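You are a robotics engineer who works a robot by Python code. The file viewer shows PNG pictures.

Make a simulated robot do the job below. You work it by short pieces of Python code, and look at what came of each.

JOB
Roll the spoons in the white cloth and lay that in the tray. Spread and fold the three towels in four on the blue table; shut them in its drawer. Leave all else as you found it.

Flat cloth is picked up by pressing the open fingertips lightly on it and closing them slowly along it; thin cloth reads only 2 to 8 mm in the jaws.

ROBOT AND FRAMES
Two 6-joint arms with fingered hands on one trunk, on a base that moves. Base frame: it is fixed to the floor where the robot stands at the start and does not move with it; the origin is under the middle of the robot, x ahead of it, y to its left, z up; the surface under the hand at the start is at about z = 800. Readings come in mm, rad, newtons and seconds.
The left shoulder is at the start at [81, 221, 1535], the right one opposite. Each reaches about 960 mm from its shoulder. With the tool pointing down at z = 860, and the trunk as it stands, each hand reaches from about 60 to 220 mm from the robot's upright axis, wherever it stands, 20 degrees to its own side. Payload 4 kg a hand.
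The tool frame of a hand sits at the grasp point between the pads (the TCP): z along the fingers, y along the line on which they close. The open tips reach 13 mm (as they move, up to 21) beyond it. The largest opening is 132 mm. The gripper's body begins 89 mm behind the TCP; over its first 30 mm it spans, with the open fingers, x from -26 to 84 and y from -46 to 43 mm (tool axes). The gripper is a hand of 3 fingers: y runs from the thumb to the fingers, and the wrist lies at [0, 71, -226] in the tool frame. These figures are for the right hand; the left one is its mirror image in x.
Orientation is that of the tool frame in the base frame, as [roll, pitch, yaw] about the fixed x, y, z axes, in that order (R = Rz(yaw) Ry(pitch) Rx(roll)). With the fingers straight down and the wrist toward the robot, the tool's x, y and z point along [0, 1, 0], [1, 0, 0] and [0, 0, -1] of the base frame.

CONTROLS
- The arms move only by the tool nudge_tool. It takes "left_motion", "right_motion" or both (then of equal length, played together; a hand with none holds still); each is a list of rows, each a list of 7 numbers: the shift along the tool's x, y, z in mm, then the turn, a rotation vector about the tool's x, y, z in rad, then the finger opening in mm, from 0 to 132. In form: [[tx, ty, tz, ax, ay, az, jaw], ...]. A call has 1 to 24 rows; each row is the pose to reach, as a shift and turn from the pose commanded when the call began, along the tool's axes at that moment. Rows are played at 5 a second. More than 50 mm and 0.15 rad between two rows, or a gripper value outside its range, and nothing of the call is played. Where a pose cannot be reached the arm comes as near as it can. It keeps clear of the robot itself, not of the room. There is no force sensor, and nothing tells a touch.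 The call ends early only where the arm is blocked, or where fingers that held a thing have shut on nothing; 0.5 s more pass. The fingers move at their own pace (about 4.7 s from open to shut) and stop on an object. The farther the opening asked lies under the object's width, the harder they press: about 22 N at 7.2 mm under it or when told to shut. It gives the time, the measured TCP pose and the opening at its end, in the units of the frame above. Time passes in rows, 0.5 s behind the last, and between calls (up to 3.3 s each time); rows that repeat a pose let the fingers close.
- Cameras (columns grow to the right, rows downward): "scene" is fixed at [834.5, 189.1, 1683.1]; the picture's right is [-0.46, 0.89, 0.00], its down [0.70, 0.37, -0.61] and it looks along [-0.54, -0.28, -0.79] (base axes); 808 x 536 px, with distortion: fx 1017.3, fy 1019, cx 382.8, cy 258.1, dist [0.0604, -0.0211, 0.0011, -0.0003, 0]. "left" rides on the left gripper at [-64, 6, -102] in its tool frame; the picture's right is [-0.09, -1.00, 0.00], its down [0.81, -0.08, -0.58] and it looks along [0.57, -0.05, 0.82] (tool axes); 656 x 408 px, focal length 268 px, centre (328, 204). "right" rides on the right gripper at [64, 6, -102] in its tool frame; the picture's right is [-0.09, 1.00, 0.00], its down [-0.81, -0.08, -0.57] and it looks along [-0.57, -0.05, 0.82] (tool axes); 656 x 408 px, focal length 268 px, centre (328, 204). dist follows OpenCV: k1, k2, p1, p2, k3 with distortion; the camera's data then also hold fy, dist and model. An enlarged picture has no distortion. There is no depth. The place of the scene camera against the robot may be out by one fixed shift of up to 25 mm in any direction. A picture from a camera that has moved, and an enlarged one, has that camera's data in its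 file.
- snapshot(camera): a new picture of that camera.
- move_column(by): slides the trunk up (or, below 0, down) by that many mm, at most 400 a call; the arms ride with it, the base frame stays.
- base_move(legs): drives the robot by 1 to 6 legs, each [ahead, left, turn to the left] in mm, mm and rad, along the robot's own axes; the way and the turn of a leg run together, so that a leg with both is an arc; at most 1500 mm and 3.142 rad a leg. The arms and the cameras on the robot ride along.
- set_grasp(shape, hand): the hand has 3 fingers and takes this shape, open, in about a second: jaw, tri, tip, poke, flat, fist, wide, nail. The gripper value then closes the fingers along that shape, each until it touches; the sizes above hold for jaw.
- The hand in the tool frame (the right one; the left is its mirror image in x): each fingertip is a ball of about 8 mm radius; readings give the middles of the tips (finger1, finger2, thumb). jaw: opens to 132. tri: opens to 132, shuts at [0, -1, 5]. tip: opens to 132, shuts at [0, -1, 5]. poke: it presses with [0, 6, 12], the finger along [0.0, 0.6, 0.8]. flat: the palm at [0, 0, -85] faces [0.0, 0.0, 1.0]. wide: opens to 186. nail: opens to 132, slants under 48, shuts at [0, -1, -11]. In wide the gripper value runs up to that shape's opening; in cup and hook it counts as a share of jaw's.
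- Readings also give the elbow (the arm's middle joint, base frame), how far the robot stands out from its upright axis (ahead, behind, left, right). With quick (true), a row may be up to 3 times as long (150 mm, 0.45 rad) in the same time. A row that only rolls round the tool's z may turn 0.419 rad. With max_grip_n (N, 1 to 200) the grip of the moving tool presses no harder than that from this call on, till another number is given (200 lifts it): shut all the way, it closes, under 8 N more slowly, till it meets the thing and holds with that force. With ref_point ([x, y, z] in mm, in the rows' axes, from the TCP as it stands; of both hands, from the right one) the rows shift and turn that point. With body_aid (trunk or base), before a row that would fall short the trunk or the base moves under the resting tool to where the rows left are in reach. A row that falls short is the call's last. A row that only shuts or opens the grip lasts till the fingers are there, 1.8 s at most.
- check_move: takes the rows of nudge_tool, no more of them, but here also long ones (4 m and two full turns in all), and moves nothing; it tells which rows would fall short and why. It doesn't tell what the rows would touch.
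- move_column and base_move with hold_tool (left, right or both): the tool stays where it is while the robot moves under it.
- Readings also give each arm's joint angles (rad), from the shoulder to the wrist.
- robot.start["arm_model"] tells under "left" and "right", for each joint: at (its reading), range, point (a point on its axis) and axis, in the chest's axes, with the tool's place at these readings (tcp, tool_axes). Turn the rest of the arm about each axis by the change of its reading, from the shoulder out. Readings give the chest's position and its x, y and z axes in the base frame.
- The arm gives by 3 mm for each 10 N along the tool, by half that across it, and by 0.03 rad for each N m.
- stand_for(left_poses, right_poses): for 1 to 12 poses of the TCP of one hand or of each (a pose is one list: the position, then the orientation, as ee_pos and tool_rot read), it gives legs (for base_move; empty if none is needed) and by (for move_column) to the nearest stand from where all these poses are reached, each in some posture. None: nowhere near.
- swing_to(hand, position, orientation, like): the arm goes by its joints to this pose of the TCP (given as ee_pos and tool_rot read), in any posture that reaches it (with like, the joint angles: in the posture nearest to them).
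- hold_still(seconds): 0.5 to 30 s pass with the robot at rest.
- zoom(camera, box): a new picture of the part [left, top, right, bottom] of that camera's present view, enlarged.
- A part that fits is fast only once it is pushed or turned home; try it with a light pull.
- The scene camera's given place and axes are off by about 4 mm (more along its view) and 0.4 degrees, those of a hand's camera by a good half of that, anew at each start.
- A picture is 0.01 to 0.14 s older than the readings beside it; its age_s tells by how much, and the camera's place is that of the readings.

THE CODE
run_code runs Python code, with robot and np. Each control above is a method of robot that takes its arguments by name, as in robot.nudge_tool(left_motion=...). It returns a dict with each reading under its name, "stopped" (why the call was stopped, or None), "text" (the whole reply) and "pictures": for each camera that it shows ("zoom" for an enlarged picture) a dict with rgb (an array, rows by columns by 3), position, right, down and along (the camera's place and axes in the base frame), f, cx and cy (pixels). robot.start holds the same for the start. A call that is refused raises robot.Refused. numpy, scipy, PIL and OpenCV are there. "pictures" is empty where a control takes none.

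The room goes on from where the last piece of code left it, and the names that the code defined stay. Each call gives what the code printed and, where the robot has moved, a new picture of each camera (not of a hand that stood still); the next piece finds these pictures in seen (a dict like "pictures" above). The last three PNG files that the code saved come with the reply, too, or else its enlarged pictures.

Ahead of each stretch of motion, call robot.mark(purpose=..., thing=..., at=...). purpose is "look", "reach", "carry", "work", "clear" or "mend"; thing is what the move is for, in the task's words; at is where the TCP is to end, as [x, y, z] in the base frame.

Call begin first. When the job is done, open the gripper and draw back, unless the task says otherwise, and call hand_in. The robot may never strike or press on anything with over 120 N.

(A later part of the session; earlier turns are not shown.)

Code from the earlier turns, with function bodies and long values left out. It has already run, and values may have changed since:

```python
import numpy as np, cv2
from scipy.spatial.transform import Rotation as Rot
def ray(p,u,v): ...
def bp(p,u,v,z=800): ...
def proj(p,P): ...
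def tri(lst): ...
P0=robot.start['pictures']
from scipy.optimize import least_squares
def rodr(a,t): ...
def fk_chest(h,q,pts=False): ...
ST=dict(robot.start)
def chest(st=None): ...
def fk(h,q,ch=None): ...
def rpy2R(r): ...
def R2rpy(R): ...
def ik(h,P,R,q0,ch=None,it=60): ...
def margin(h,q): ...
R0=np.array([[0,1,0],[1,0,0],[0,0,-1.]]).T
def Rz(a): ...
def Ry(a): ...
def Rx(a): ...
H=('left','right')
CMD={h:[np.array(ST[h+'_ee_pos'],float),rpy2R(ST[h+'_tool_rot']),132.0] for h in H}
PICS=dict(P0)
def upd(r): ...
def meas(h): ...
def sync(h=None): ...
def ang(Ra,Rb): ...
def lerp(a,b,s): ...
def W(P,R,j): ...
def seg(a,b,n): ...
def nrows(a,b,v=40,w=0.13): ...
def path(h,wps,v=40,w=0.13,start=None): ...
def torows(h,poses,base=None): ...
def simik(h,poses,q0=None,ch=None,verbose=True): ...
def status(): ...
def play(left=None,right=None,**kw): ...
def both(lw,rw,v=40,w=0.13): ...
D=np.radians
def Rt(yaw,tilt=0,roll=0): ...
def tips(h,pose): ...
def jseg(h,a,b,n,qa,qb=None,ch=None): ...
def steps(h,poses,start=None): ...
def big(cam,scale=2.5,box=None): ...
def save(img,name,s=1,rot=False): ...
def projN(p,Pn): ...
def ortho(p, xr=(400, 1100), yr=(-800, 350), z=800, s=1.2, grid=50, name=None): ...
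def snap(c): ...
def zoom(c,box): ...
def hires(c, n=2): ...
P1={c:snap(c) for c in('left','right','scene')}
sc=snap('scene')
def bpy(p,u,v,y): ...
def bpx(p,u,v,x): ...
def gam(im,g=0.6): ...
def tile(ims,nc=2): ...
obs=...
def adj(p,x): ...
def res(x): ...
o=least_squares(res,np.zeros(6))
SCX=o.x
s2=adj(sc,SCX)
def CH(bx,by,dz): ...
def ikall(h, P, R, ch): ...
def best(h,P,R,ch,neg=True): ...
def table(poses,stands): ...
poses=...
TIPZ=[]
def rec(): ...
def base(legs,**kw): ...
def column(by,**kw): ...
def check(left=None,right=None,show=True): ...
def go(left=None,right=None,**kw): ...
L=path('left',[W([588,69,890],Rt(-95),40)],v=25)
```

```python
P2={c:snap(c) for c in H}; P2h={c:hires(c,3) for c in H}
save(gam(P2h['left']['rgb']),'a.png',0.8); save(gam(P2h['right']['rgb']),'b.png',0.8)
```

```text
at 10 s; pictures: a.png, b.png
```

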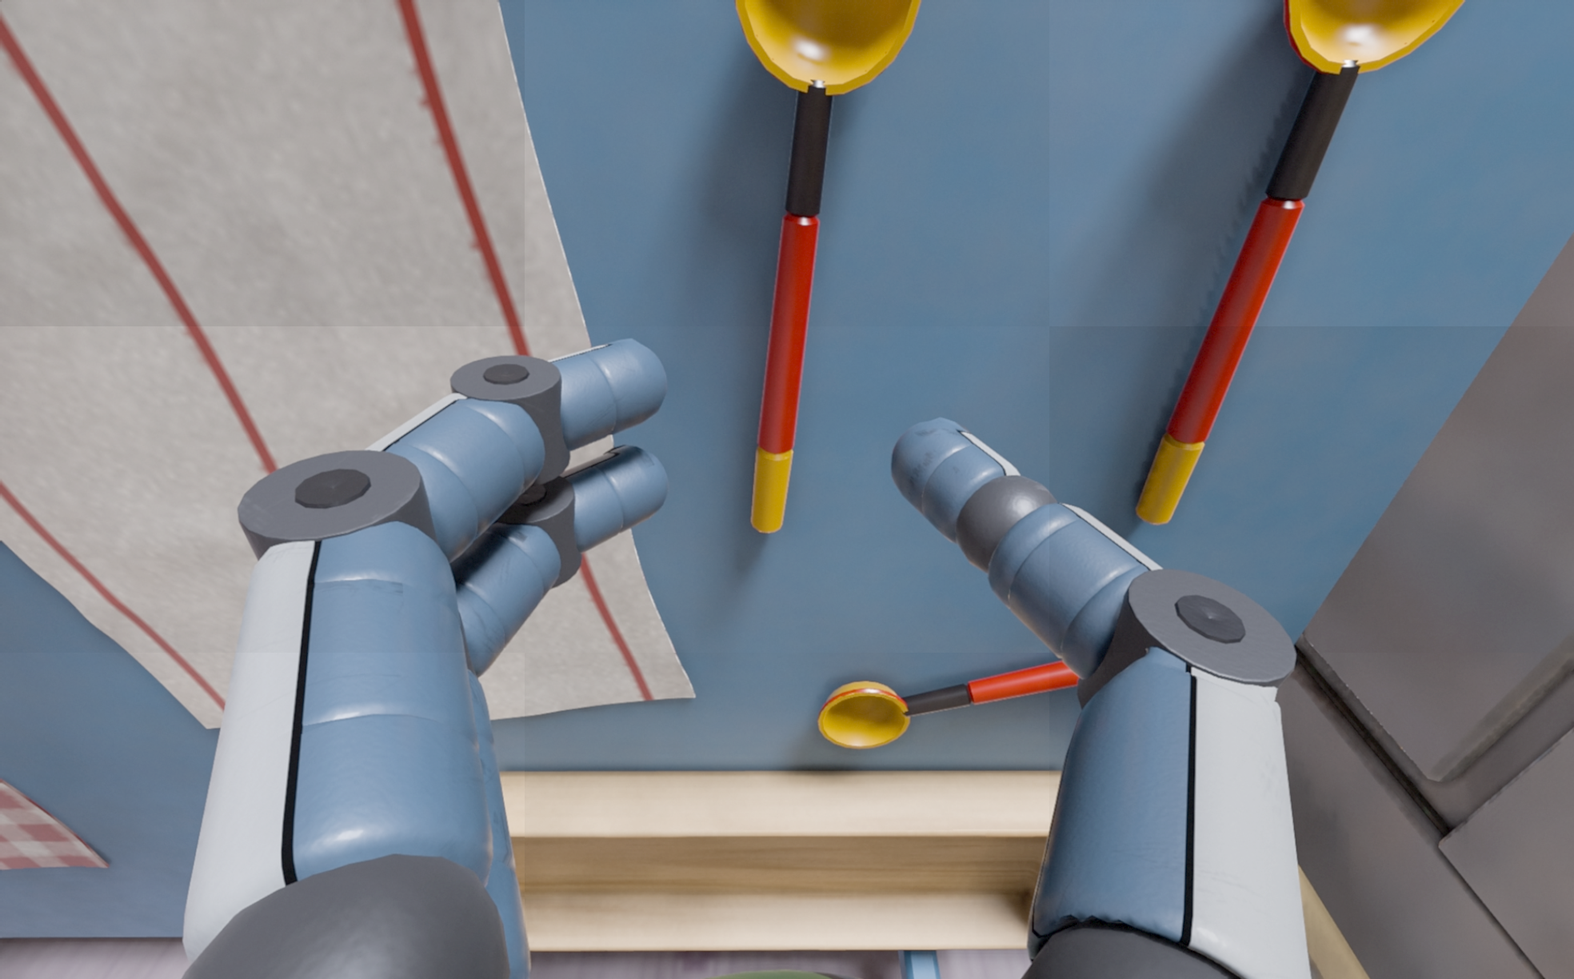

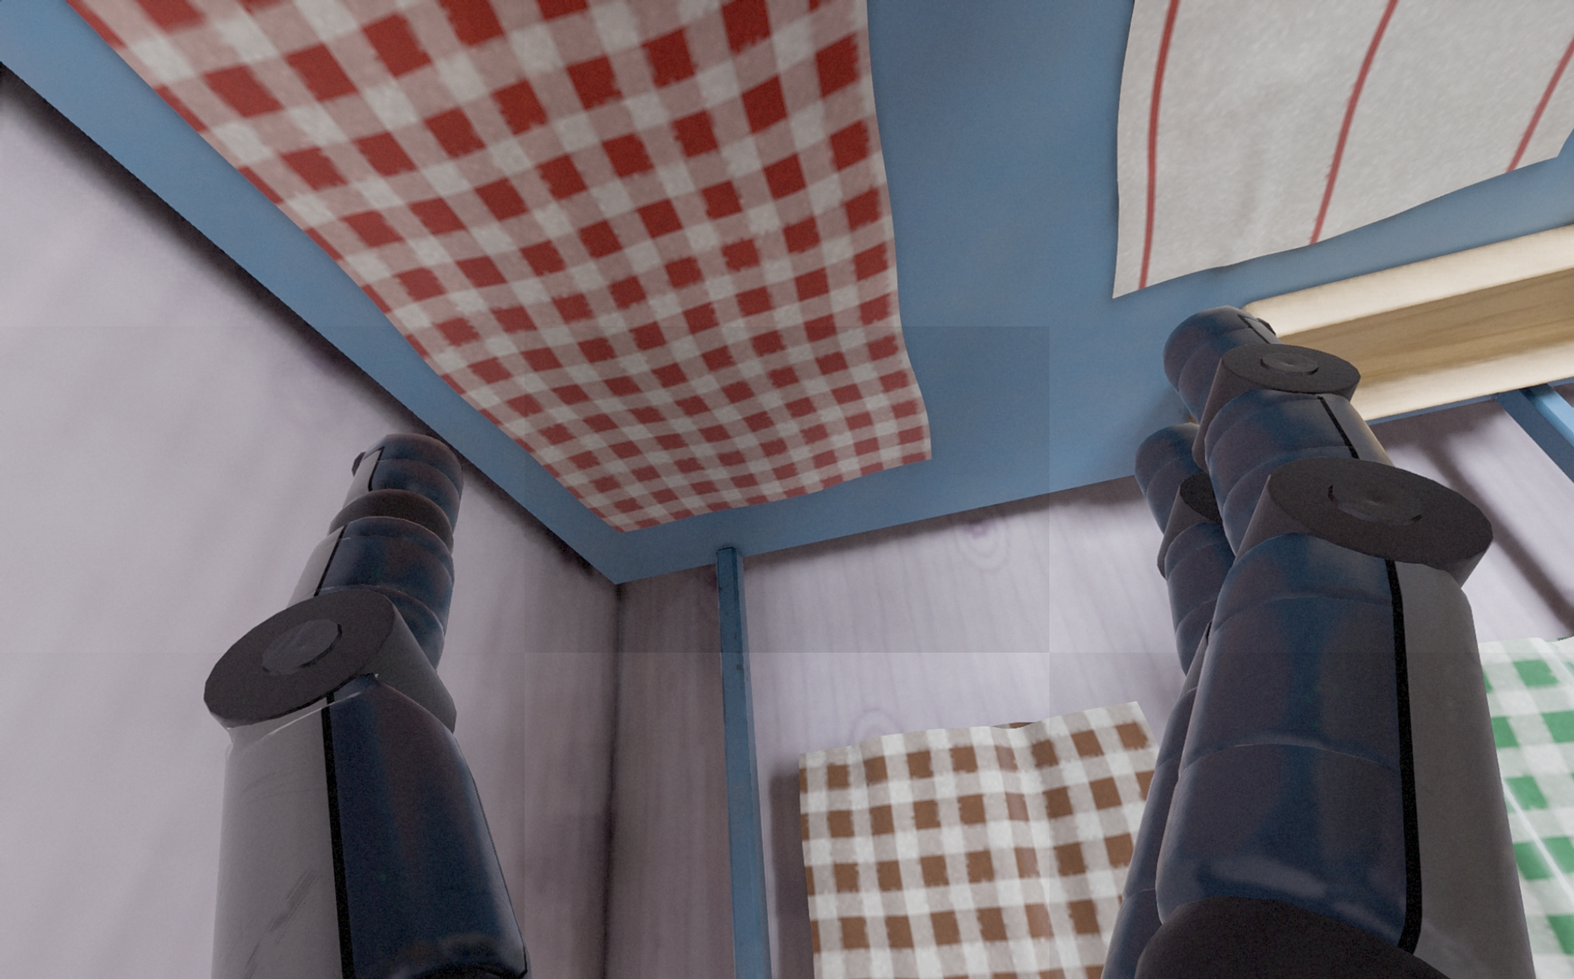

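```python
VW=dict(L0=('left',P0['left']),R0=('right',P0['right']),L1=('left',P1['left']),R1=('right',P1['right']),L2=('left',P2['left']),R2=('right',P2['right']))
OB=dict(
wFL=(1,dict(L1=(632,418),R1=(1309,241),L2=(695,697),R2=(1557,157))),
ws1=(1,dict(L1=(606,421),R1=(1275,251),L2=(649,700),R2=(1512,171))),
ws2=(1,dict(L1=(500,444),R1=(1129,305),R2=(1314,244))),
ws3=(1,dict(R1=(995,339),R2=(1142,288))),
wFR=(1,dict(R1=(973,347),L2=(207,728),R2=(1113,297))),
redFL=(1,dict(R1=(846,475),L2=(108,866),R2=(931,459))),
redFR=(1,dict(L1=(77,572),R1=(585,536),R2=(623,532))),
nws3=(1,dict(L1=(5,85),R0=(464.5*2.4,166.5*2.4))),
tabFR=(0,dict(L1=(107,613),R1=(585,582),R2=(617,584))),
n3=(0,dict(L1=(747,413),L2=(906,712),R1=(1474,206))),
n1=(0,dict(L1=(597,100),L2=(818,84))),
y1=(0,dict(L1=(632,273),L2=(775,452),R1=(1503,8))),
n2=(0,dict(L1=(838,67),L2=(1350,66),L0=(198*2.4,207.5*2.4))),
brownR=(0,dict(L1=(135,786),R1=(730,727),R2=(799,754))),
brownL=(0,dict(R1=(1005,683),R2=(1138,701))),
greenR=(0,dict(L1=(503,762),R1=(1115,656))))
def cadj(p,x):
    q=dict(p); B=np.array([p['right'],p['down'],p['along']],float).T
    q['position']=np.array(p['position'])+B@x[:3]; B2=B@Rot.from_rotvec(x[3:]).as_matrix()
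    q['right'],q['down'],q['along']=B2.T; return q
def ba():
    names=list(OB)
    X0=[tri([(VW[v][1],u/2.4,w/2.4) for v,(u,w) in OB[n][1].items()])[0] for n in names]
    def res(x):
        cx=dict(left=x[:6],right=x[6:12]); r=[x[:3]/2.2,x[3:6]/0.004,x[6:9]/2.2,x[9:12]/0.004]
        cams={v:cadj(p,cx[h]) for v,(h,p) in VW.items()}
        for i,n in enumerate(names):
            X=x[13+3*i:16+3*i]
            if OB[n][0]: r.append([(X[2]-x[12])/0.7])
            for v,uv in OB[n][1].items(): r.append((proj(cams[v],X)-np.array(uv)/2.4)/0.6)
        return np.concatenate(r)
    o=least_squares(res,np.r_[np.zeros(12),803,np.ravel(X0)],loss='soft_l1')
    x=o.x; cov=np.linalg.inv(o.jac.T@o.jac)
    print('L',x[:3],np.degrees(x[3:6]).round(2).tolist(),'R',x[6:9],np.degrees(x[9:12]).round(2).tolist(),'z',x[12].round(2),np.sqrt(cov[12,12]).round(2),'rms',np.sqrt(np.mean(o.fun**2)))
    for i,n in enumerate(names): print(n,x[13+3*i:16+3*i])
    return dict(left=x[:6],right=x[6:12])
CAL=ba()
l2=cadj(P2['left'],CAL['left']); l1=cadj(P1['left'],CAL['left'])
for n,a,b in (('s1 blk/red',(611,156),(802,217)),('s1 red/yel',(632,273),(775,452)),('s2 blk/red',(840,126),(1285,203)),('s2 red/yel',(843,249),(1185,438)),('s1 end',(640,314),(767,528)),('s2 end',(844,291),(1155,518)),('s3 blk/red',(781,402),(970,692)),('s3 bowl',(725,421),(862,721))):
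    print(n,tri([(l1,a[0]/2.4,a[1]/2.4),(l2,b[0]/2.4,b[1]/2.4)]))
P,R=meas('left'); print([proj(l2,P+R@np.array(t))*2.4 for t in ST['left_fingertips']])
```

```text
L [ 0.8 -1.7 -3.5] [0.14, 0.05, 0.12] R [-0.1  0.4  1.3] [0.03, 0.01, 0.0] z 803.53 2.24 rms 0.46855115121158
wFL [774.8  28.7 803.5]
ws1 [776.6   6.9 803.5]
ws2 [794.9 -92.1 803.9]
ws3 [ 796.8 -194.4  803.5]
wFR [ 800.  -211.6  803.2]
redFL [ 939.3 -341.3  804. ]
redFR [ 948.8 -634.2  803.2]
nws3 [ 501.9 -223.3  803.5]
tabFR [1042.2 -686.7  805.1]
n3 [769.2 125.3 814.6]
n1 [530.4  77.1 814.8]
y1 [635.4  66.6 809.5]
n2 [525.9 201.5 813.8]
brownR [1016.4 -501.2 1011.7]
brownL [ 997.3 -238.6 1016.3]
greenR [1017.6 -138.1 1006.7]
s1 blk/red (array([561.4,  74.3, 808.8]), [np.float64(0.18025008049397), np.float64(0.180250080494078)])
s1 red/yel (array([634.9,  66.7, 810.8]), [np.float64(0.07560773448041518), np.float64(0.07560773448057405)])
s2 blk/red (array([556.5, 202.8, 809.6]), [np.float64(0.008746728993143242), np.float64(0.008746728993185094)])
s2 red/yel (array([630.9, 204. , 808.3]), [np.float64(0.986986311684051), np.float64(0.986986311683935)])
s1 end (array([666.8,  63.7, 811.3]), [np.float64(0.024804396680392637), np.float64(0.024804396680536977)])
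s2 end (array([663.2, 204.5, 808.8]), [np.float64(0.17263642233259502), np.float64(0.17263642233281382)])
s3 blk/red (array([761.8, 153.7, 810.3]), [np.float64(0.7304695379706827), np.float64(0.7304695379705357)])
s3 bowl (array([775.5, 106.2, 814.8]), [np.float64(0.2622134180211567), np.float64(0.2622134180208671)])
[array([627.4, 383. ]), array([635.8, 486.3]), array([932.5, 459.9])]
at 10 s; pictures: none, as the robot has not moved
```

```python
def cam(c,hi=0):
    p=hires(c,hi) if hi else snap(c)
    return cadj(p,CAL[c]) if c in CAL else adj(p,SCX)
def hold(h,n,j=None):
    P,R,j0=CMD[h]; return [W(P,R,j0 if j is None else j) for _ in range(n)]
robot.mark(purpose='reach',thing='first spoon',at=[581,72.3,814])
R1_=Rt(-95.9)
L=path('left',[W([581,72.3,835],R1_,34)],v=22); L+=path('left',[W([581,72.3,814],R1_,34)],v=8,start=L[-1])
go(L); print(ST['left_fingertips'])
```

```text
left n 6 err 0.0 0.000 margin 0.27 maxstep 0.06 q [-0.32, 0.21, 0.0, 1.22, -0.68, -1.6, -1.32]
left [581.1  72.1 814.2] cmd [581.   72.3 814. ] dang 0.003 open 35.3 q [-0.319, 0.201, 0.0, 1.234, -0.681, -1.604, -1.314]
right [ 557.5 -399.8 1050.8] cmd [ 557.3 -399.6 1051.3] dang 0.001 open 132.1 q [0.089, -0.03, 0.0, 2.183, -0.679, -1.784, -1.623]
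t 12.0 base [68.0, -78.7, -0.0] chest [72.0, -80.0, 1484.7]
[[-11.2, 25.5, 5.8], [12.3, 25.4, 4.1], [-0.1, -26.1, 3.1]]
at 12 s; pictures: scene, left
```

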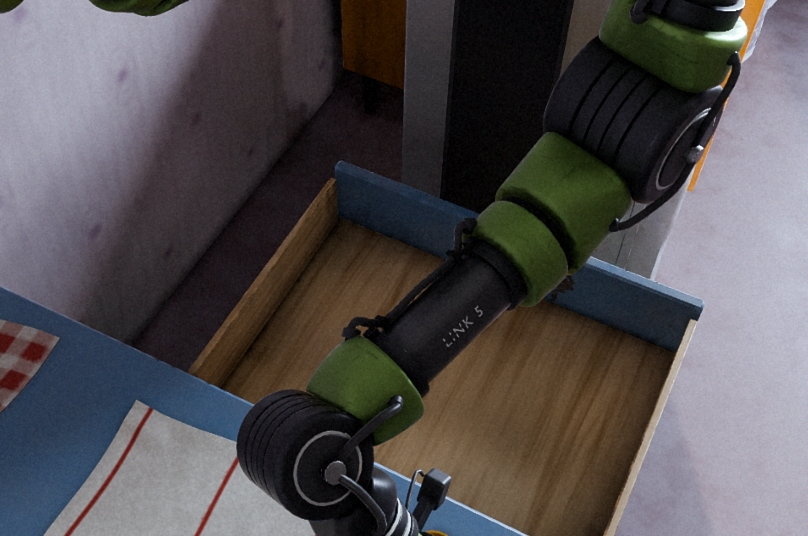

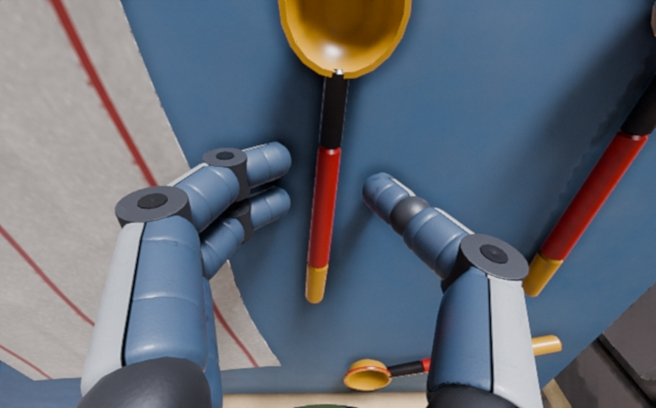

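```python
P3=cam('left'); P3raw=PICS['left']
r=go(hold('left',1,0),max_grip_n=10); print(r['text'][-400:]); print(ST['left_fingertips'])
```

```text
left n 1 err 0.0 0.000 margin 0.41 maxstep 0.01 q [-0.32, 0.21, 0.0, 1.22, -0.68, -1.6, -1.32]
left [580.8  72.2 814. ] cmd [581.   72.3 814. ] dang 0.003 open 8.6 q [-0.319, 0.199, 0.0, 1.236, -0.681, -1.604, -1.316]
right [ 557.8 -399.7 1050.6] cmd [ 557.3 -399.6 1051.3] dang 0.001 open 132.1 q [0.089, -0.03, 0.0, 2.182, -0.679, -1.784, -1.623]
t 14.0 base [68.0, -78.7, -0.0] chest [72.4, -80.0, 1484.7]
[0.089, -0.03, 0.0, 2.182, -0.679, -1.784, -1.623]
right_elbow: [176.0, -303.0, 1109.0]
left joints allow a turn about the tool's z of: [1.396, -1.047]
trunk travel left (down, up): [-737.0, 103.0]
robot x, y, heading: [68.0, -78.7, -0.0]
stands out: [560.0, 290.0, 310.0, 410.0]
chest position: [72.4, -80.0, 1484.7]
chest axes: [[1.0, 0.0005, -0.002], [-0.0005, 1.0, 0.0004], [0.002, -0.0004, 1.0]]
[[-12.6, 10.6, 5.6], [12.1, 9.8, 5.5], [0.2, -11.5, 2.3]]
at 14 s; pictures: scene, left
```

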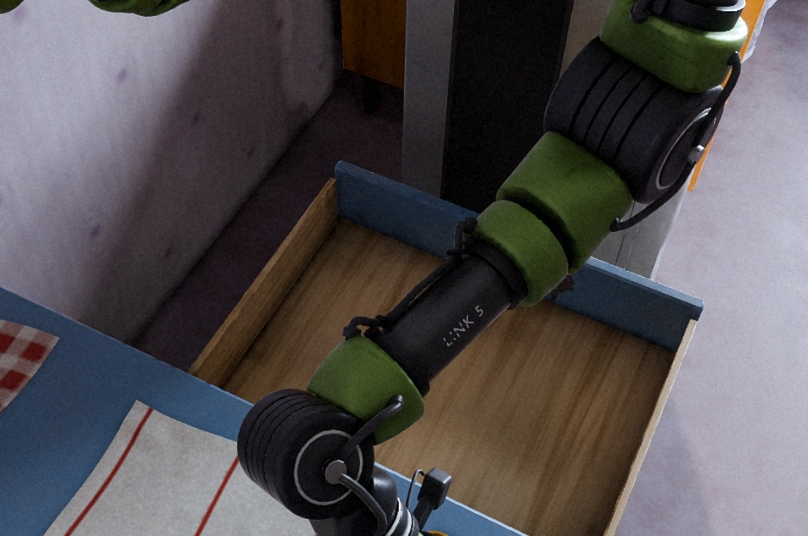

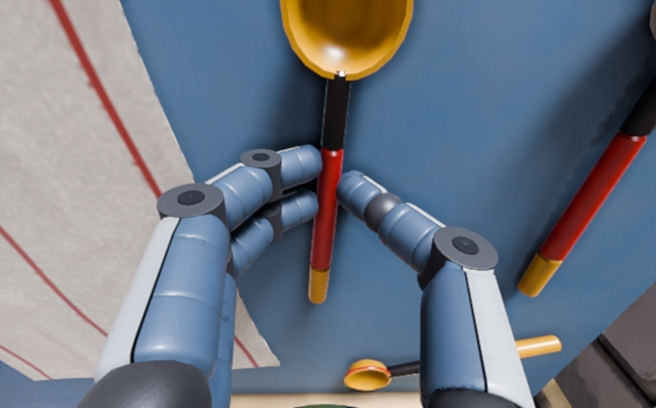

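```python
def smooth(h,wps,v=30,w=0.12,start=None,it=2):
    # polyline through waypoints with rounded corners
    a=start or CMD[h]; T=[a]+path(h,wps,v,w,start=a)
    for _ in range(it):
        N=[T[0]]
        for i in range(1,len(T)-1):
            m=lerp(T[i-1],T[i+1],0.5); x=lerp(T[i],m,0.5); x[2]=T[i][2]; N.append(x)
        T=N+[T[-1]]
    return T[1:]
for tl in (4,8,12):
    L=path('left',[W([581,72.3,826],R1_,0)],v=7); L+=smooth('left',[W([580,50,848],Rt(-78,3),0),W([570,-105,846],Rt(3,tl),0),W([570,-113,826],Rt(6,tl),0)],v=25,start=L[-1])
    print(tl,check(L), simik('left',[W([570,-113,816],Rt(6,tl),0)],simik('left',L,verbose=False)[0][-1])[1])
```

```text
left n 18 err 17.8 0.075 margin 0.00 maxstep 0.14 q [-0.48, 0.5, 0.0, 0.83, 0.35, -1.86, 0.59]
BAD left [np.float64(17.846987593827507), np.float64(0.07549496327917697), np.float64(0.0), np.float64(0.1426420509542354)] [np.float64(15.962878078921106), np.float64(0.11781715470966511)]
left n 1 err 0.0 0.000 margin 0.19 maxstep 0.06 q [-0.48, 0.52, 0.0, 0.77, 0.35, -1.82, 0.57]
4 False [np.float64(0.0016268563898741535), np.float64(1.2845449177729268e-06), np.float64(0.19002984683426472), np.float64(0.060022771244879314)]
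left n 18 err 13.7 0.058 margin 0.00 maxstep 0.14 q [-0.49, 0.44, 0.0, 0.94, 0.33, -1.84, 0.6]
BAD left [np.float64(13.65209061952848), np.float64(0.05776159390992067), np.float64(0.0), np.float64(0.14330102132661177)] [np.float64(15.962878078921106), np.float64(0.11799533509415258)]
left n 1 err 0.0 0.000 margin 0.21 maxstep 0.05 q [-0.49, 0.45, 0.0, 0.89, 0.32, -1.8, 0.59]
8 False [np.float64(0.0007172456102431097), np.float64(5.913707149375627e-07), np.float64(0.20562392881977987), np.float64(0.0511832219776549)]
left n 18 err 8.7 0.037 margin 0.00 maxstep 0.14 q [-0.51, 0.38, 0.0, 1.03, 0.3, -1.81, 0.62]
BAD left [np.float64(8.673188309810874), np.float64(0.03669993682789324), np.float64(0.0), np.float64(0.14387051404610174)] [np.float64(15.962878078921106), np.float64(0.11841001647058712)]
left n 1 err 0.0 0.000 margin 0.23 maxstep 0.05 q [-0.51, 0.39, 0.0, 0.99, 0.3, -1.77, 0.61]
12 False [np.float64(0.00041740766682874203), np.float64(3.4093326723502503e-07), np.float64(0.23327848192974332), np.float64(0.0460813794717434)]
at 14 s; pictures: none, as the robot has not moved
```

```python
def Ra(yaw,tilt,az): # lean the fingers by tilt toward the azimuth az
    return Rz(D(az))@Ry(D(-tilt))@Rz(D(-az))@Rz(D(yaw))@R0
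L=path('left',[W([581,72.3,826],R1_,0)],v=7); L+=smooth('left',[W([580,50,846],Ra(-78,6,10),0),W([580,-40,850],Ra(-35,15,-20),0),W([571,-108,842],Ra(3,13,0),0),W([570,-113,826],Ra(6,8,6),0)],v=25,start=L[-1])
ok=check(L); print(ok)
if ok:
    robot.mark(purpose='carry',thing='first spoon onto the white cloth',at=[570,-113,817])
    go(L)
```

```text
left n 19 err 0.0 0.000 margin 0.03 maxstep 0.13 q [-0.5, 0.44, 0.0, 0.93, 0.32, -1.84, 0.61]
True
left n 19 err 0.0 0.000 margin 0.03 maxstep 0.13 q [-0.5, 0.44, 0.0, 0.93, 0.32, -1.84, 0.61]
left [ 570.1 -113.5  825.8] cmd [ 570. -113.  826.] dang 0.004 open 8.7 q [-0.501, 0.433, 0.0, 0.955, 0.321, -1.847, 0.618]
right [ 557.9 -400.1 1050.6] cmd [ 557.3 -399.6 1051.3] dang 0.001 open 132.1 q [0.089, -0.03, 0.0, 2.185, -0.679, -1.784, -1.623]
t 18.3 base [68.0, -78.7, -0.0] chest [73.0, -80.6, 1484.7]
at 18 s; pictures: scene, left
```

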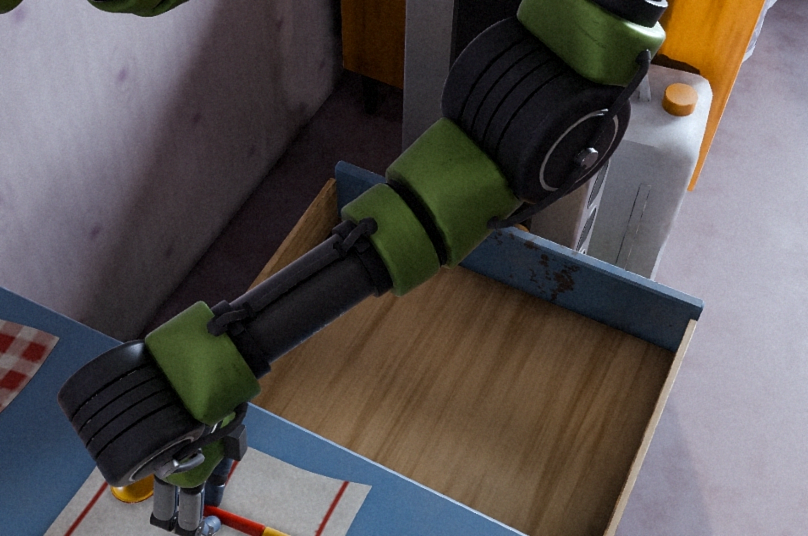

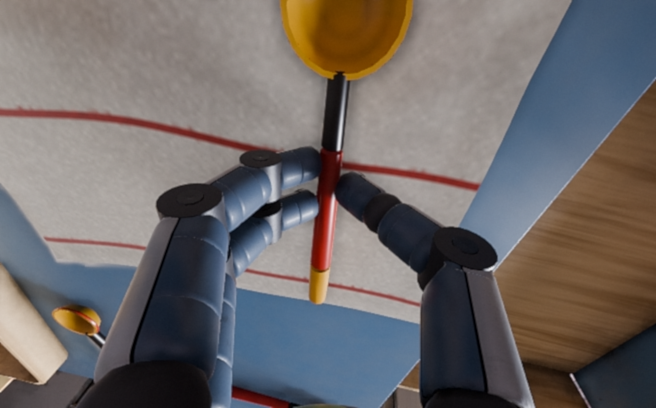

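```python
Rp=Ra(6,8,6)
L=path('left',[W([570,-113,818.5],Rp,0)],v=5); L+=[W([570,-113,818.5],Rp,22)]
go(L)
robot.mark(purpose='reach',thing='second spoon',at=[576.3,203.1,814])
R2_=Rt(-89.1)
L=smooth('left',[W([571,-111,842],Ra(3,13,0),24),W([582,-30,856],Ra(-35,17,-20),34),W([578,120,862],Ra(-78,5,0),34),W([576.3,203.1,858],R2_,34),W([576.3,203.1,842],R2_,34)],v=38,it=1)
go(L)
```

```text
left n 3 err 0.0 0.000 margin 0.18 maxstep 0.04 q [-0.5, 0.45, 0.0, 0.9, 0.32, -1.81, 0.61]
left [ 570.  -113.6  818.4] cmd [ 570.  -113.   818.5] dang 0.004 open 23.2 q [-0.499, 0.442, 0.0, 0.916, 0.318, -1.819, 0.607]
right [ 557.7 -400.1 1050.6] cmd [ 557.3 -399.6 1051.3] dang 0.001 open 132.1 q [0.089, -0.03, 0.0, 2.183, -0.679, -1.784, -1.623]
t 20.1 base [68.0, -78.7, -0.0] chest [72.7, -80.5, 1484.7]
left n 18 err 0.0 0.000 margin 0.03 maxstep 0.16 q [-0.02, 0.14, 0.0, 1.4, -0.7, -1.56, -1.52]
left [576.5 203.3 841.5] cmd [576.3 203.1 842. ] dang 0.002 open 35.1 q [-0.021, 0.127, 0.0, 1.408, -0.698, -1.566, -1.518]
right [ 557.7 -399.5 1050.9] cmd [ 557.3 -399.6 1051.3] dang 0.001 open 132.1 q [0.089, -0.03, 0.0, 2.183, -0.679, -1.784, -1.623]
t 24.3 base [68.0, -78.7, -0.0] chest [72.3, -79.6, 1484.7]
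at 24 s; pictures: scene, left
```

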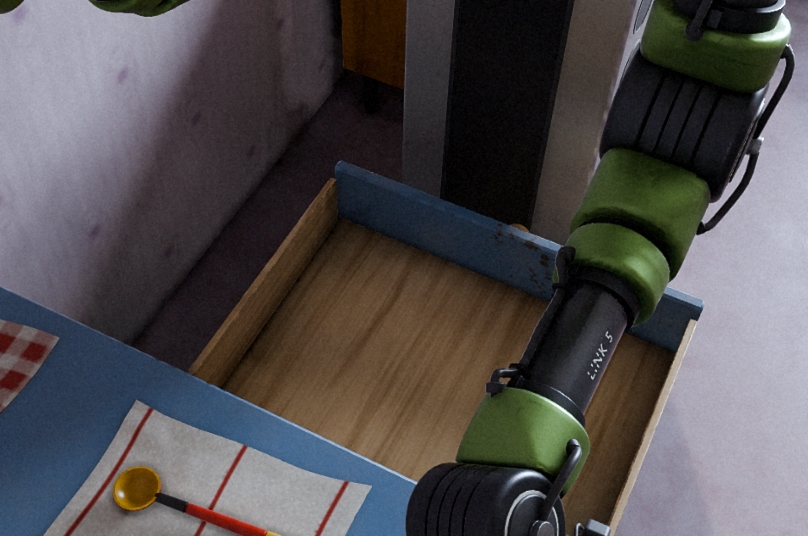

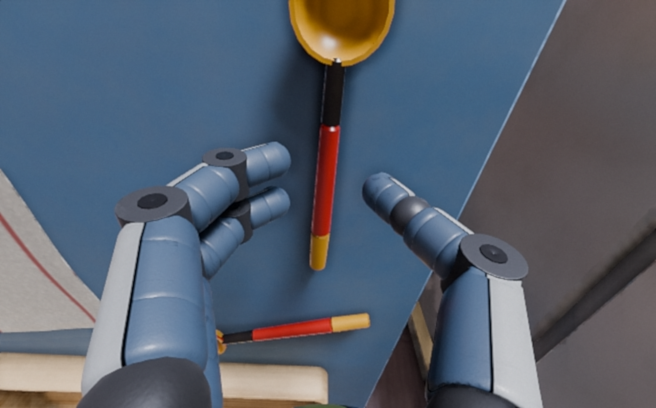

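```python
s=cam('scene'); print('bowl1',bp(s,136.5,488,818),'handle',bp(s,187,508,812),bp(s,266,533,812))
L=path('left',[W([576.3,203.1,814],R2_,34)],v=10)+[W([576.3,203.1,814],R2_,0)]
go(L)
assert 6<ST['left_opening']<13
robot.mark(purpose='carry',thing='second spoon onto the white cloth',at=[564.6,-114.2,830])
Rp=Ra(10.5,8,10.5)
L=path('left',[W([576.3,203.1,826],R2_,0)],v=7); L+=smooth('left',[W([577,150,850],Ra(-78,6,10),0),W([582,-10,858],Ra(-33,17,-18),0),W([567,-105,852],Ra(6,15,4),0),W([564.6,-114.2,838],Rp,0)],v=32,start=L[-1])
go(L)
```

```text
bowl1 [ 581.6 -181.8  818. ] handle [ 574.9 -133.7  812. ] [562.4 -59.6 812. ]
left n 4 err 0.0 0.000 margin 0.46 maxstep 0.05 q [-0.02, 0.15, 0.0, 1.29, -0.7, -1.5, -1.46]
left [576.5 203.1 814.1] cmd [576.3 203.1 814. ] dang 0.002 open 8.4 q [-0.021, 0.145, 0.0, 1.307, -0.698, -1.503, -1.464]
right [ 557.8 -399.5 1050.9] cmd [ 557.3 -399.6 1051.3] dang 0.001 open 132.1 q [0.089, -0.03, 0.0, 2.183, -0.679, -1.784, -1.623]
t 27.4 base [68.0, -78.7, -0.0] chest [72.3, -79.6, 1484.7]
left n 19 err 0.0 0.000 margin 0.02 maxstep 0.15 q [-0.5, 0.41, 0.0, 1.02, 0.36, -1.86, 0.71]
left [ 565.  -114.4  838.1] cmd [ 564.6 -114.2  838. ] dang 0.004 open 7.6 q [-0.503, 0.4, 0.0, 1.044, 0.36, -1.873, 0.714]
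right [ 557.7 -400.1 1050.7] cmd [ 557.3 -399.6 1051.3] dang 0.001 open 132.1 q [0.089, -0.03, 0.0, 2.183, -0.679, -1.784, -1.623]
t 32.5 base [68.0, -78.7, -0.0] chest [72.6, -80.5, 1484.7]
at 33 s; pictures: scene, left
```

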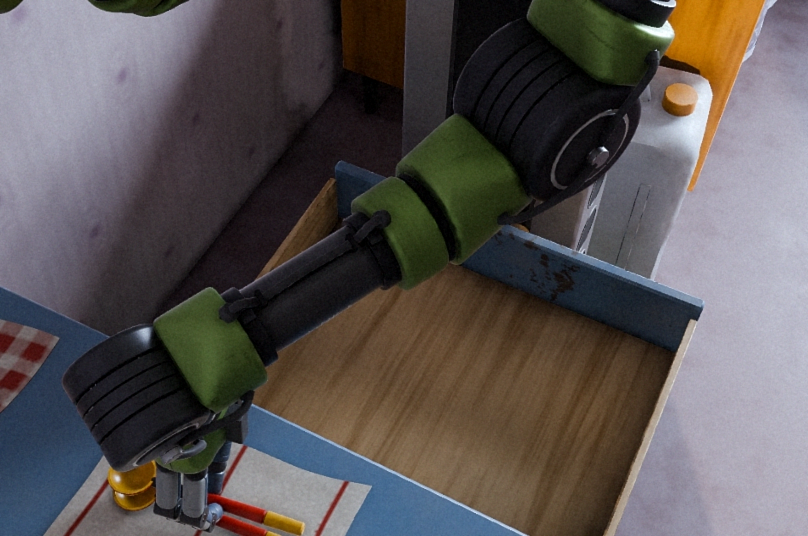

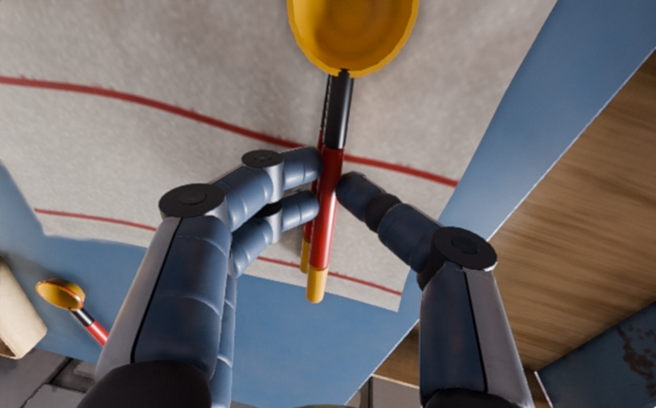

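```python
z1=cadj(zoom('left',[180,0,500,199]),CAL['left']); z2=cadj(zoom('left',[180,130,500,329]),CAL['left']); z3=adj(zoom('scene',[80,416,320,536]),SCX)
save(tile([gam(z1['rgb']),gam(z2['rgb']),gam(z3['rgb'])]),'a.png')
```

```text
at 33 s; pictures: a.png
```

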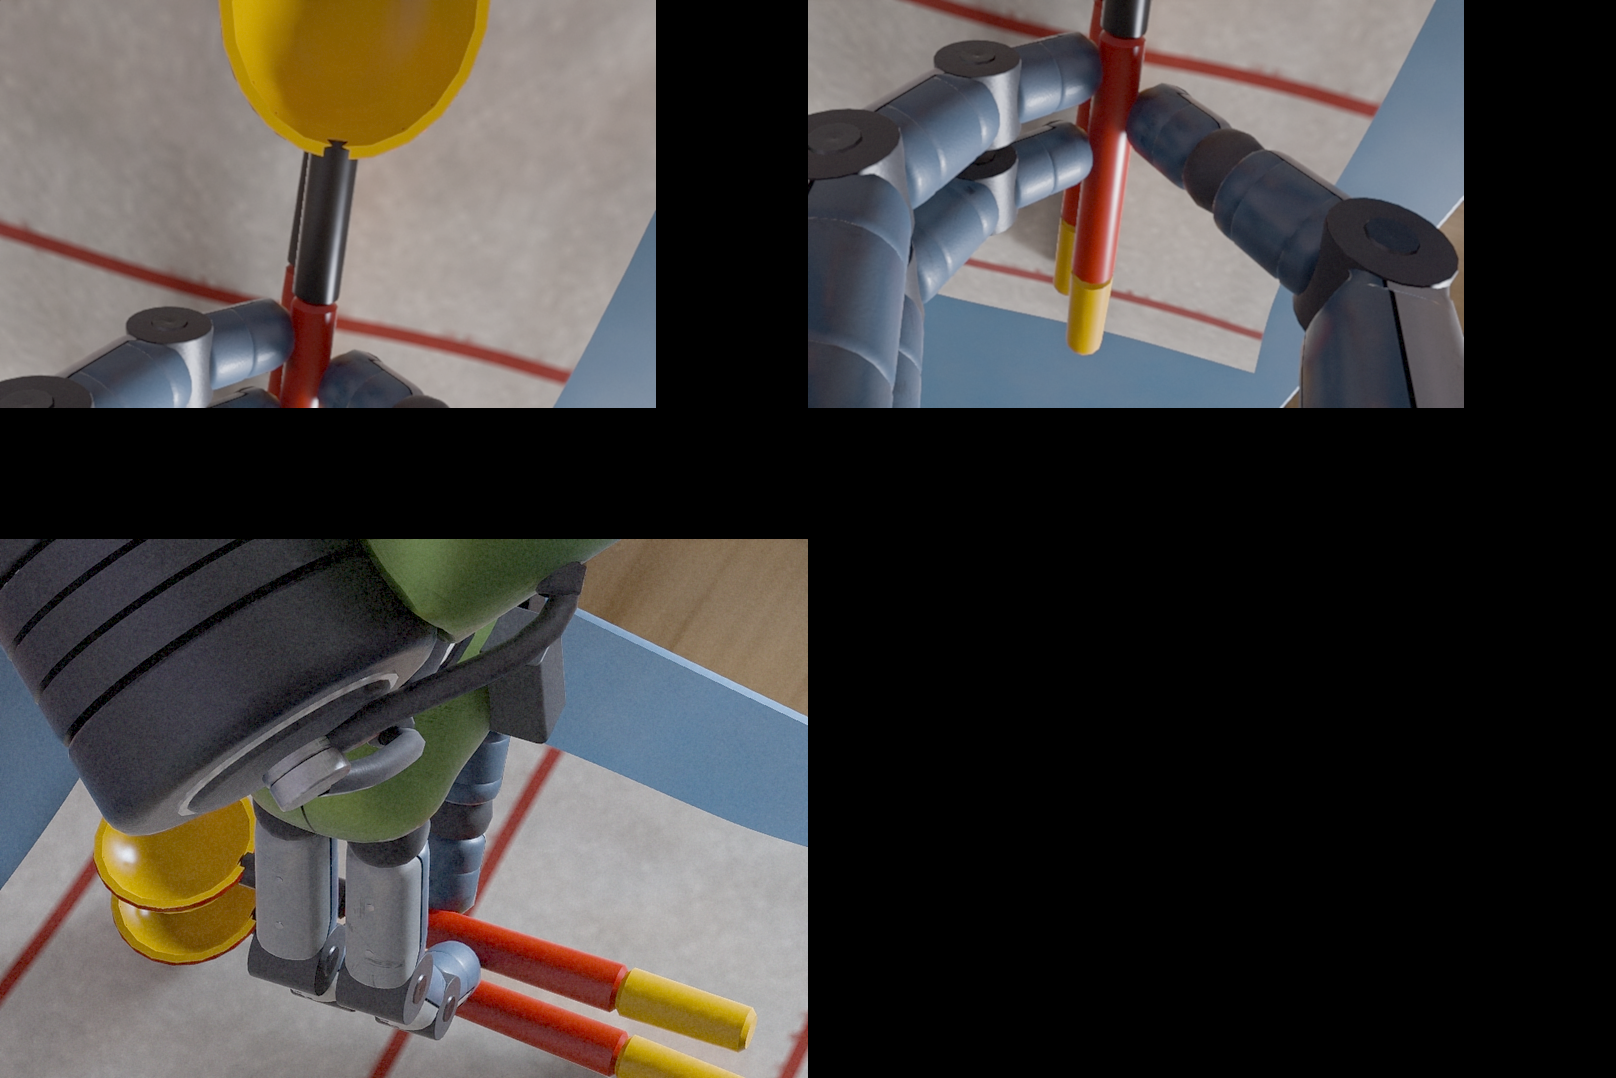

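```python
print('s2 r/y',tri([(z2,1092-808,284),(z3,622,988-539)]))
print('s1 r/y',tri([(z2,1070-808,224),(z3,622,1055-539)]))
print('s2 b/r',bp(z1,317,302,833),'neck',bp(z1,336,150,836),'s1 b/r',bp(z1,302,266,812),'s1 r/y',bp(z2,1070-808,224,811),'s2 r/y',bp(z2,1092-808,284,832))
print('bowl2',bp(z3,175,850-539,839),'bowl1',bp(z3,188,903-539,818))
```

```text
s2 r/y (array([556.6, -61.2, 834.4]), [np.float64(1.173542601981505), np.float64(1.1735426019813047)])
s1 r/y (array([566.1, -58.8, 811.3]), [np.float64(0.2776625054885427), np.float64(0.27766250548849847)])
s2 b/r [ 567.9 -135.7  833. ] neck [ 572.8 -165.1  836. ] s1 b/r [ 573.9 -134.4  812. ] s1 r/y [566.3 -58.7 811. ] s2 r/y [555.1 -58.1 832. ]
bowl2 [ 580.8 -182.5  839. ] bowl1 [ 585.2 -179.9  818. ]
at 33 s; pictures: none, as the robot has not moved
```

```python
Rp=Ra(11.7,8,11.7)
L=path('left',[W([566.5,-113.3,833],Rp,0),W([566.5,-113.3,828],Rp,0)],v=5); L+=[W([566.5,-113.3,828],Rp,22)]
go(L)
robot.mark(purpose='reach',thing='third spoon',at=[756.3,172.9,814])
R3_=Rt(-164)
L=smooth('left',[W([568,-108,850],Ra(8,15,4),24),W([595,-40,864],Ra(-33,19,-18),34),W([680,90,868],Ra(-105,8,0),34),W([752,170,856],Ra(-162,2,0),34),W([756.3,172.9,840],R3_,34)],v=38,w=0.145,it=1)
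if check(L): go(L)
```

```text
left n 4 err 0.0 0.000 margin 0.15 maxstep 0.03 q [-0.5, 0.42, 0.0, 0.98, 0.36, -1.83, 0.71]
left [ 567.4 -113.4  828.2] cmd [ 566.5 -113.3  828. ] dang 0.006 open 22.4 q [-0.497, 0.414, 0.0, 0.991, 0.361, -1.833, 0.714]
right [ 557.7 -400.1 1050.6] cmd [ 557.3 -399.6 1051.3] dang 0.001 open 132.1 q [0.089, -0.03, 0.0, 2.183, -0.679, -1.784, -1.623]
t 34.3 base [68.0, -78.7, -0.0] chest [72.6, -80.5, 1484.7]
left n 23 err 0.0 0.000 margin 0.05 maxstep 0.21 q [0.02, 0.5, 0.0, 0.86, -0.26, -0.69, -2.75]
left n 23 err 0.0 0.000 margin 0.05 maxstep 0.21 q [0.02, 0.5, 0.0, 0.86, -0.26, -0.69, -2.75]
left [757.4 173.3 839.3] cmd [756.3 172.9 840. ] dang 0.003 open 34.0 q [0.023, 0.49, 0.0, 0.881, -0.255, -0.702, -2.749]
right [ 557.7 -399.4 1050.9] cmd [ 557.3 -399.6 1051.3] dang 0.001 open 132.1 q [0.089, -0.031, 0.0, 2.185, -0.679, -1.784, -1.623]
t 39.5 base [68.0, -78.7, -0.0] chest [73.2, -79.5, 1484.7]
at 40 s; pictures: scene, left
```

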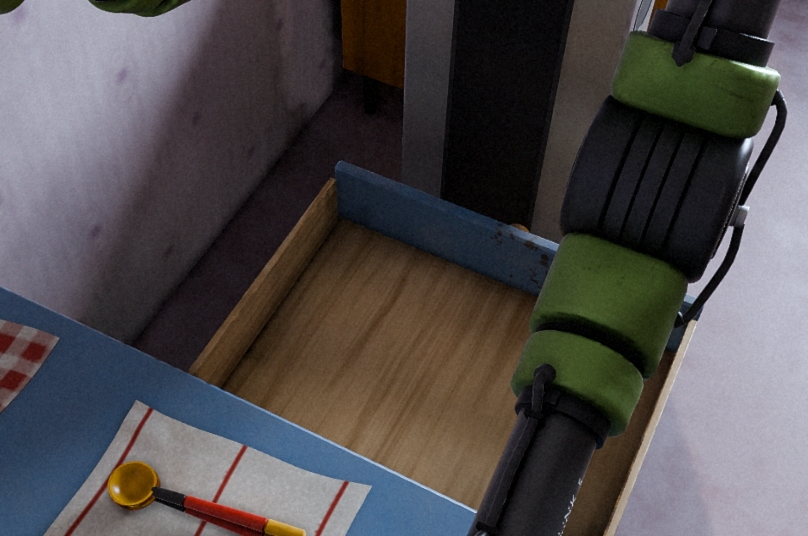

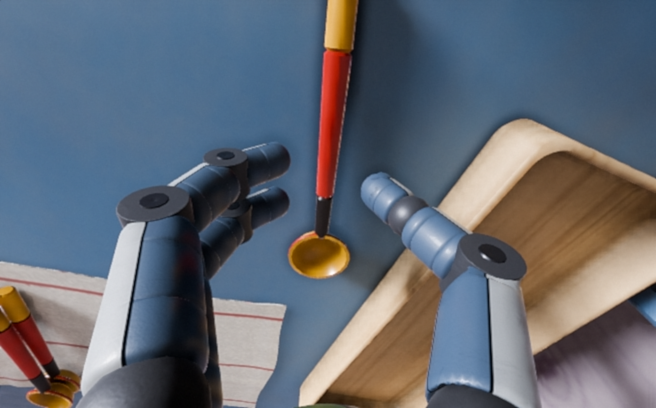

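```python
p=cam('left')
a=bp(p,325,197,811); b=bp(p,338,51,809); print(a,b,np.degrees(np.arctan2(*(b-a)[[1,0]])),bp(p,319,256,816))
z1=cadj(zoom('left',[0,270,160,408]),CAL['left']); z3=adj(zoom('scene',[90,440,230,536]),SCX)
save(tile([gam(z1['rgb']),gam(z3['rgb'])]),'a.png'); print(z1['rgb'].shape,z3['rgb'].shape)
```

```text
[764.8 154.  811. ] [743.2 226.3 809. ] 106.60000416494616 [776.8 111.3 816. ]
(408, 656, 3) (539, 808, 3)
at 40 s; pictures: a.png
```

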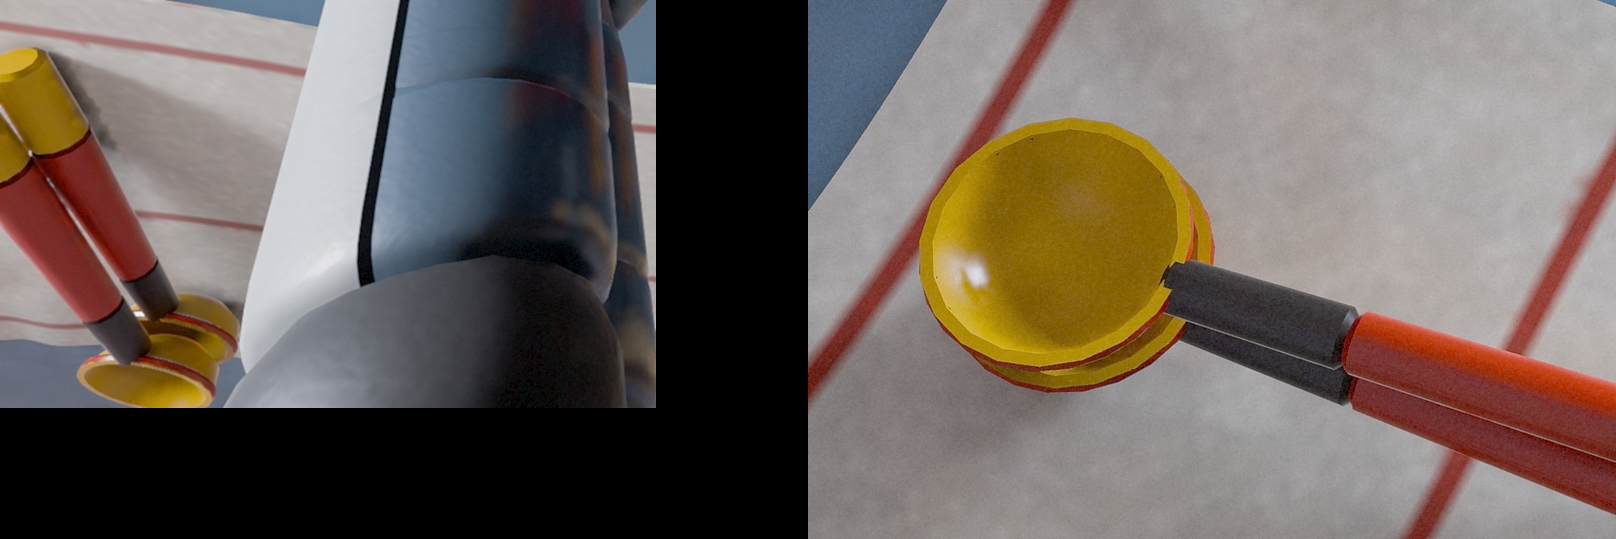

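```python
print('bowl2',bp(z3,250,243,828))
R3_=Rt(-163.4)
L=path('left',[W([758,173,814],R3_,34)],v=9)+[W([758,173,814],R3_,0)]
go(L)
assert 6<ST['left_opening']<13
robot.mark(purpose='carry',thing='third spoon onto the white cloth',at=[577.2,-115,838])
Rp=Rt(-178.5)
L=path('left',[W([758,173,828],R3_,0)],v=7); L+=smooth('left',[W([735,140,862],Rt(-165),0),W([585,-100,868],Rt(-178),0),W([577.2,-115,848],Rp,0)],v=35,start=L[-1])
go(L)
z1=cadj(zoom('left',[220,130,440,330]),CAL['left']); z3=adj(zoom('scene',[80,416,320,536]),SCX)
save(tile([gam(z1['rgb']),gam(z3['rgb'])]),'a.png')
```

```text
bowl2 [ 582.6 -183.   828. ]
left n 4 err 0.0 0.000 margin 0.28 maxstep 0.07 q [0.02, 0.55, 0.0, 0.69, -0.31, -0.58, -2.67]
left [759.2 173.3 813.8] cmd [758. 173. 814.] dang 0.004 open 8.7 q [0.021, 0.545, 0.0, 0.71, -0.309, -0.593, -2.679]
right [ 557.8 -399.4 1050.8] cmd [ 557.3 -399.6 1051.3] dang 0.001 open 132.1 q [0.089, -0.031, 0.0, 2.185, -0.679, -1.784, -1.623]
t 42.4 base [68.0, -78.7, -0.0] chest [73.1, -79.6, 1484.7]
left n 14 err 0.0 0.000 margin 0.28 maxstep 0.17 q [-0.63, 0.17, 0.0, 1.37, -0.48, -1.01, -2.34]
left [ 578.  -115.   847.7] cmd [ 577.2 -115.   848. ] dang 0.003 open 8.7 q [-0.625, 0.164, 0.0, 1.382, -0.476, -1.011, -2.342]
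right [ 557.8 -400.2 1050.6] cmd [ 557.3 -399.6 1051.3] dang 0.001 open 132.1 q [0.089, -0.03, 0.0, 2.182, -0.681, -1.784, -1.623]
t 45.8 base [68.0, -78.7, -0.0] chest [72.2, -80.6, 1484.7]
at 46 s; pictures: scene, left, a.png
```

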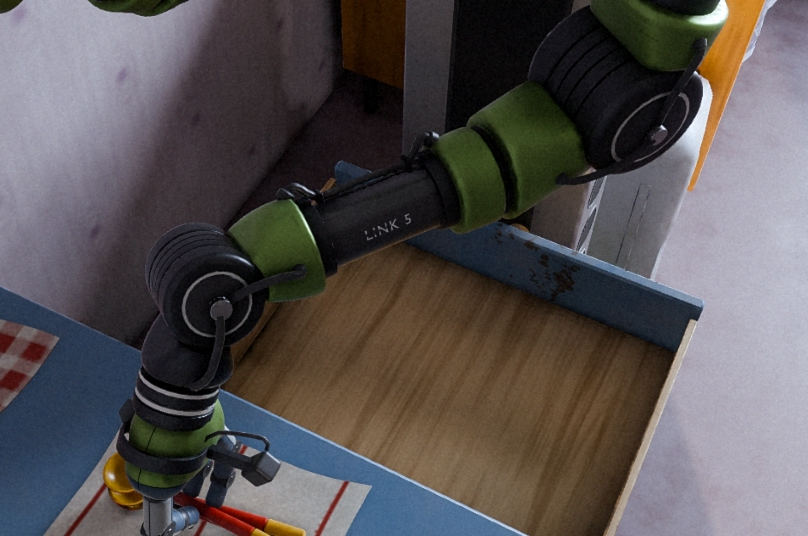

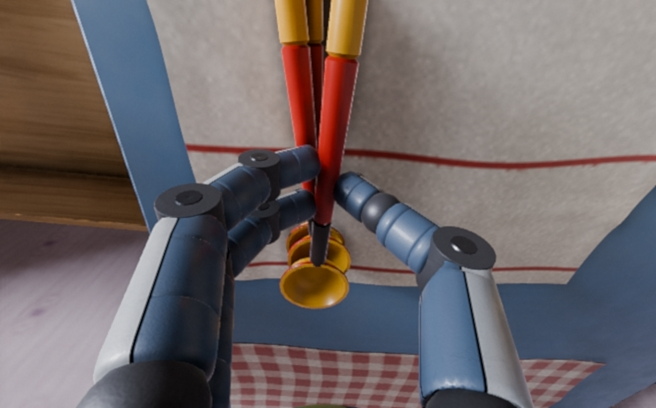

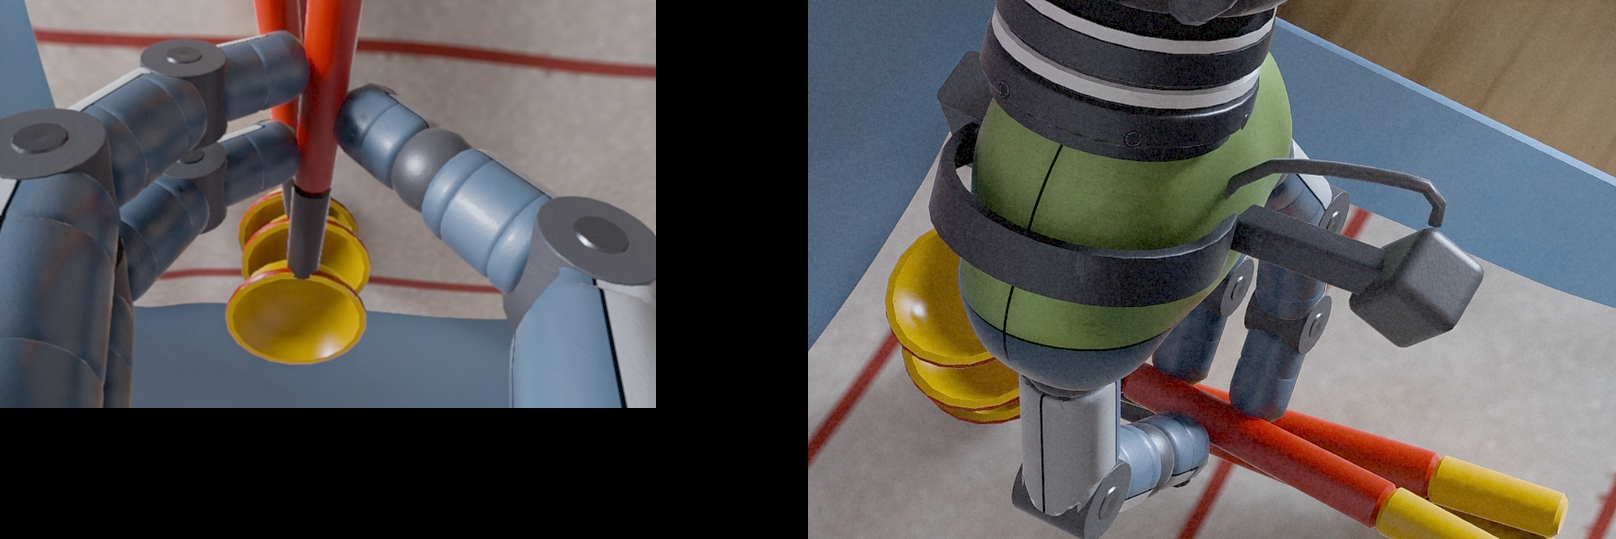

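```python
print(bp(z1,297,316,849),bp(z1,306,260,828),bp(z1,297,228,818))
for zz in (846,849,852): print(zz,bp(z1,226,316,zz),bp(z1,367,316,zz))
for zz in (825,828,831): print(zz,bp(z1,242,260,zz),bp(z1,370,260,zz))
for zz in (815,818,821): print(zz,bp(z1,238,228,zz),bp(z1,357,228,zz))
print(tri([(z1,297,316),(z3,960-808,296)]),tri([(z1,306,260),(z3,973-808,343)]))
```

```text
[ 579.5 -178.8  849. ] [ 581.4 -177.4  828. ] [ 577.6 -173.3  818. ]
846 [ 558.6 -185.3  846. ] [ 600.5 -180.1  846. ]
849 [ 558.9 -181.4  849. ] [ 599.7 -176.3  849. ]
852 [ 559.3 -177.5  852. ] [ 598.9 -172.6  852. ]
825 [ 560.7 -183.2  825. ] [ 602.5 -178.   825. ]
828 [ 560.9 -180.   828. ] [ 601.8 -174.9  828. ]
831 [ 561.2 -176.8  831. ] [ 601.  -171.8  831. ]
815 [ 557.9 -178.5  815. ] [ 598.  -173.6  815. ]
818 [ 558.2 -175.7  818. ] [ 597.4 -170.8  818. ]
821 [ 558.5 -172.8  821. ] [ 596.8 -168.1  821. ]
(array([ 580.3, -189.8,  840.3]), [np.float64(0.18725949665932287), np.float64(0.18725949665928077)]) (array([ 582.4, -189.8,  816. ]), [np.float64(0.14752113267645717), np.float64(0.147521132676462)])
at 46 s; pictures: none, as the robot has not moved
```

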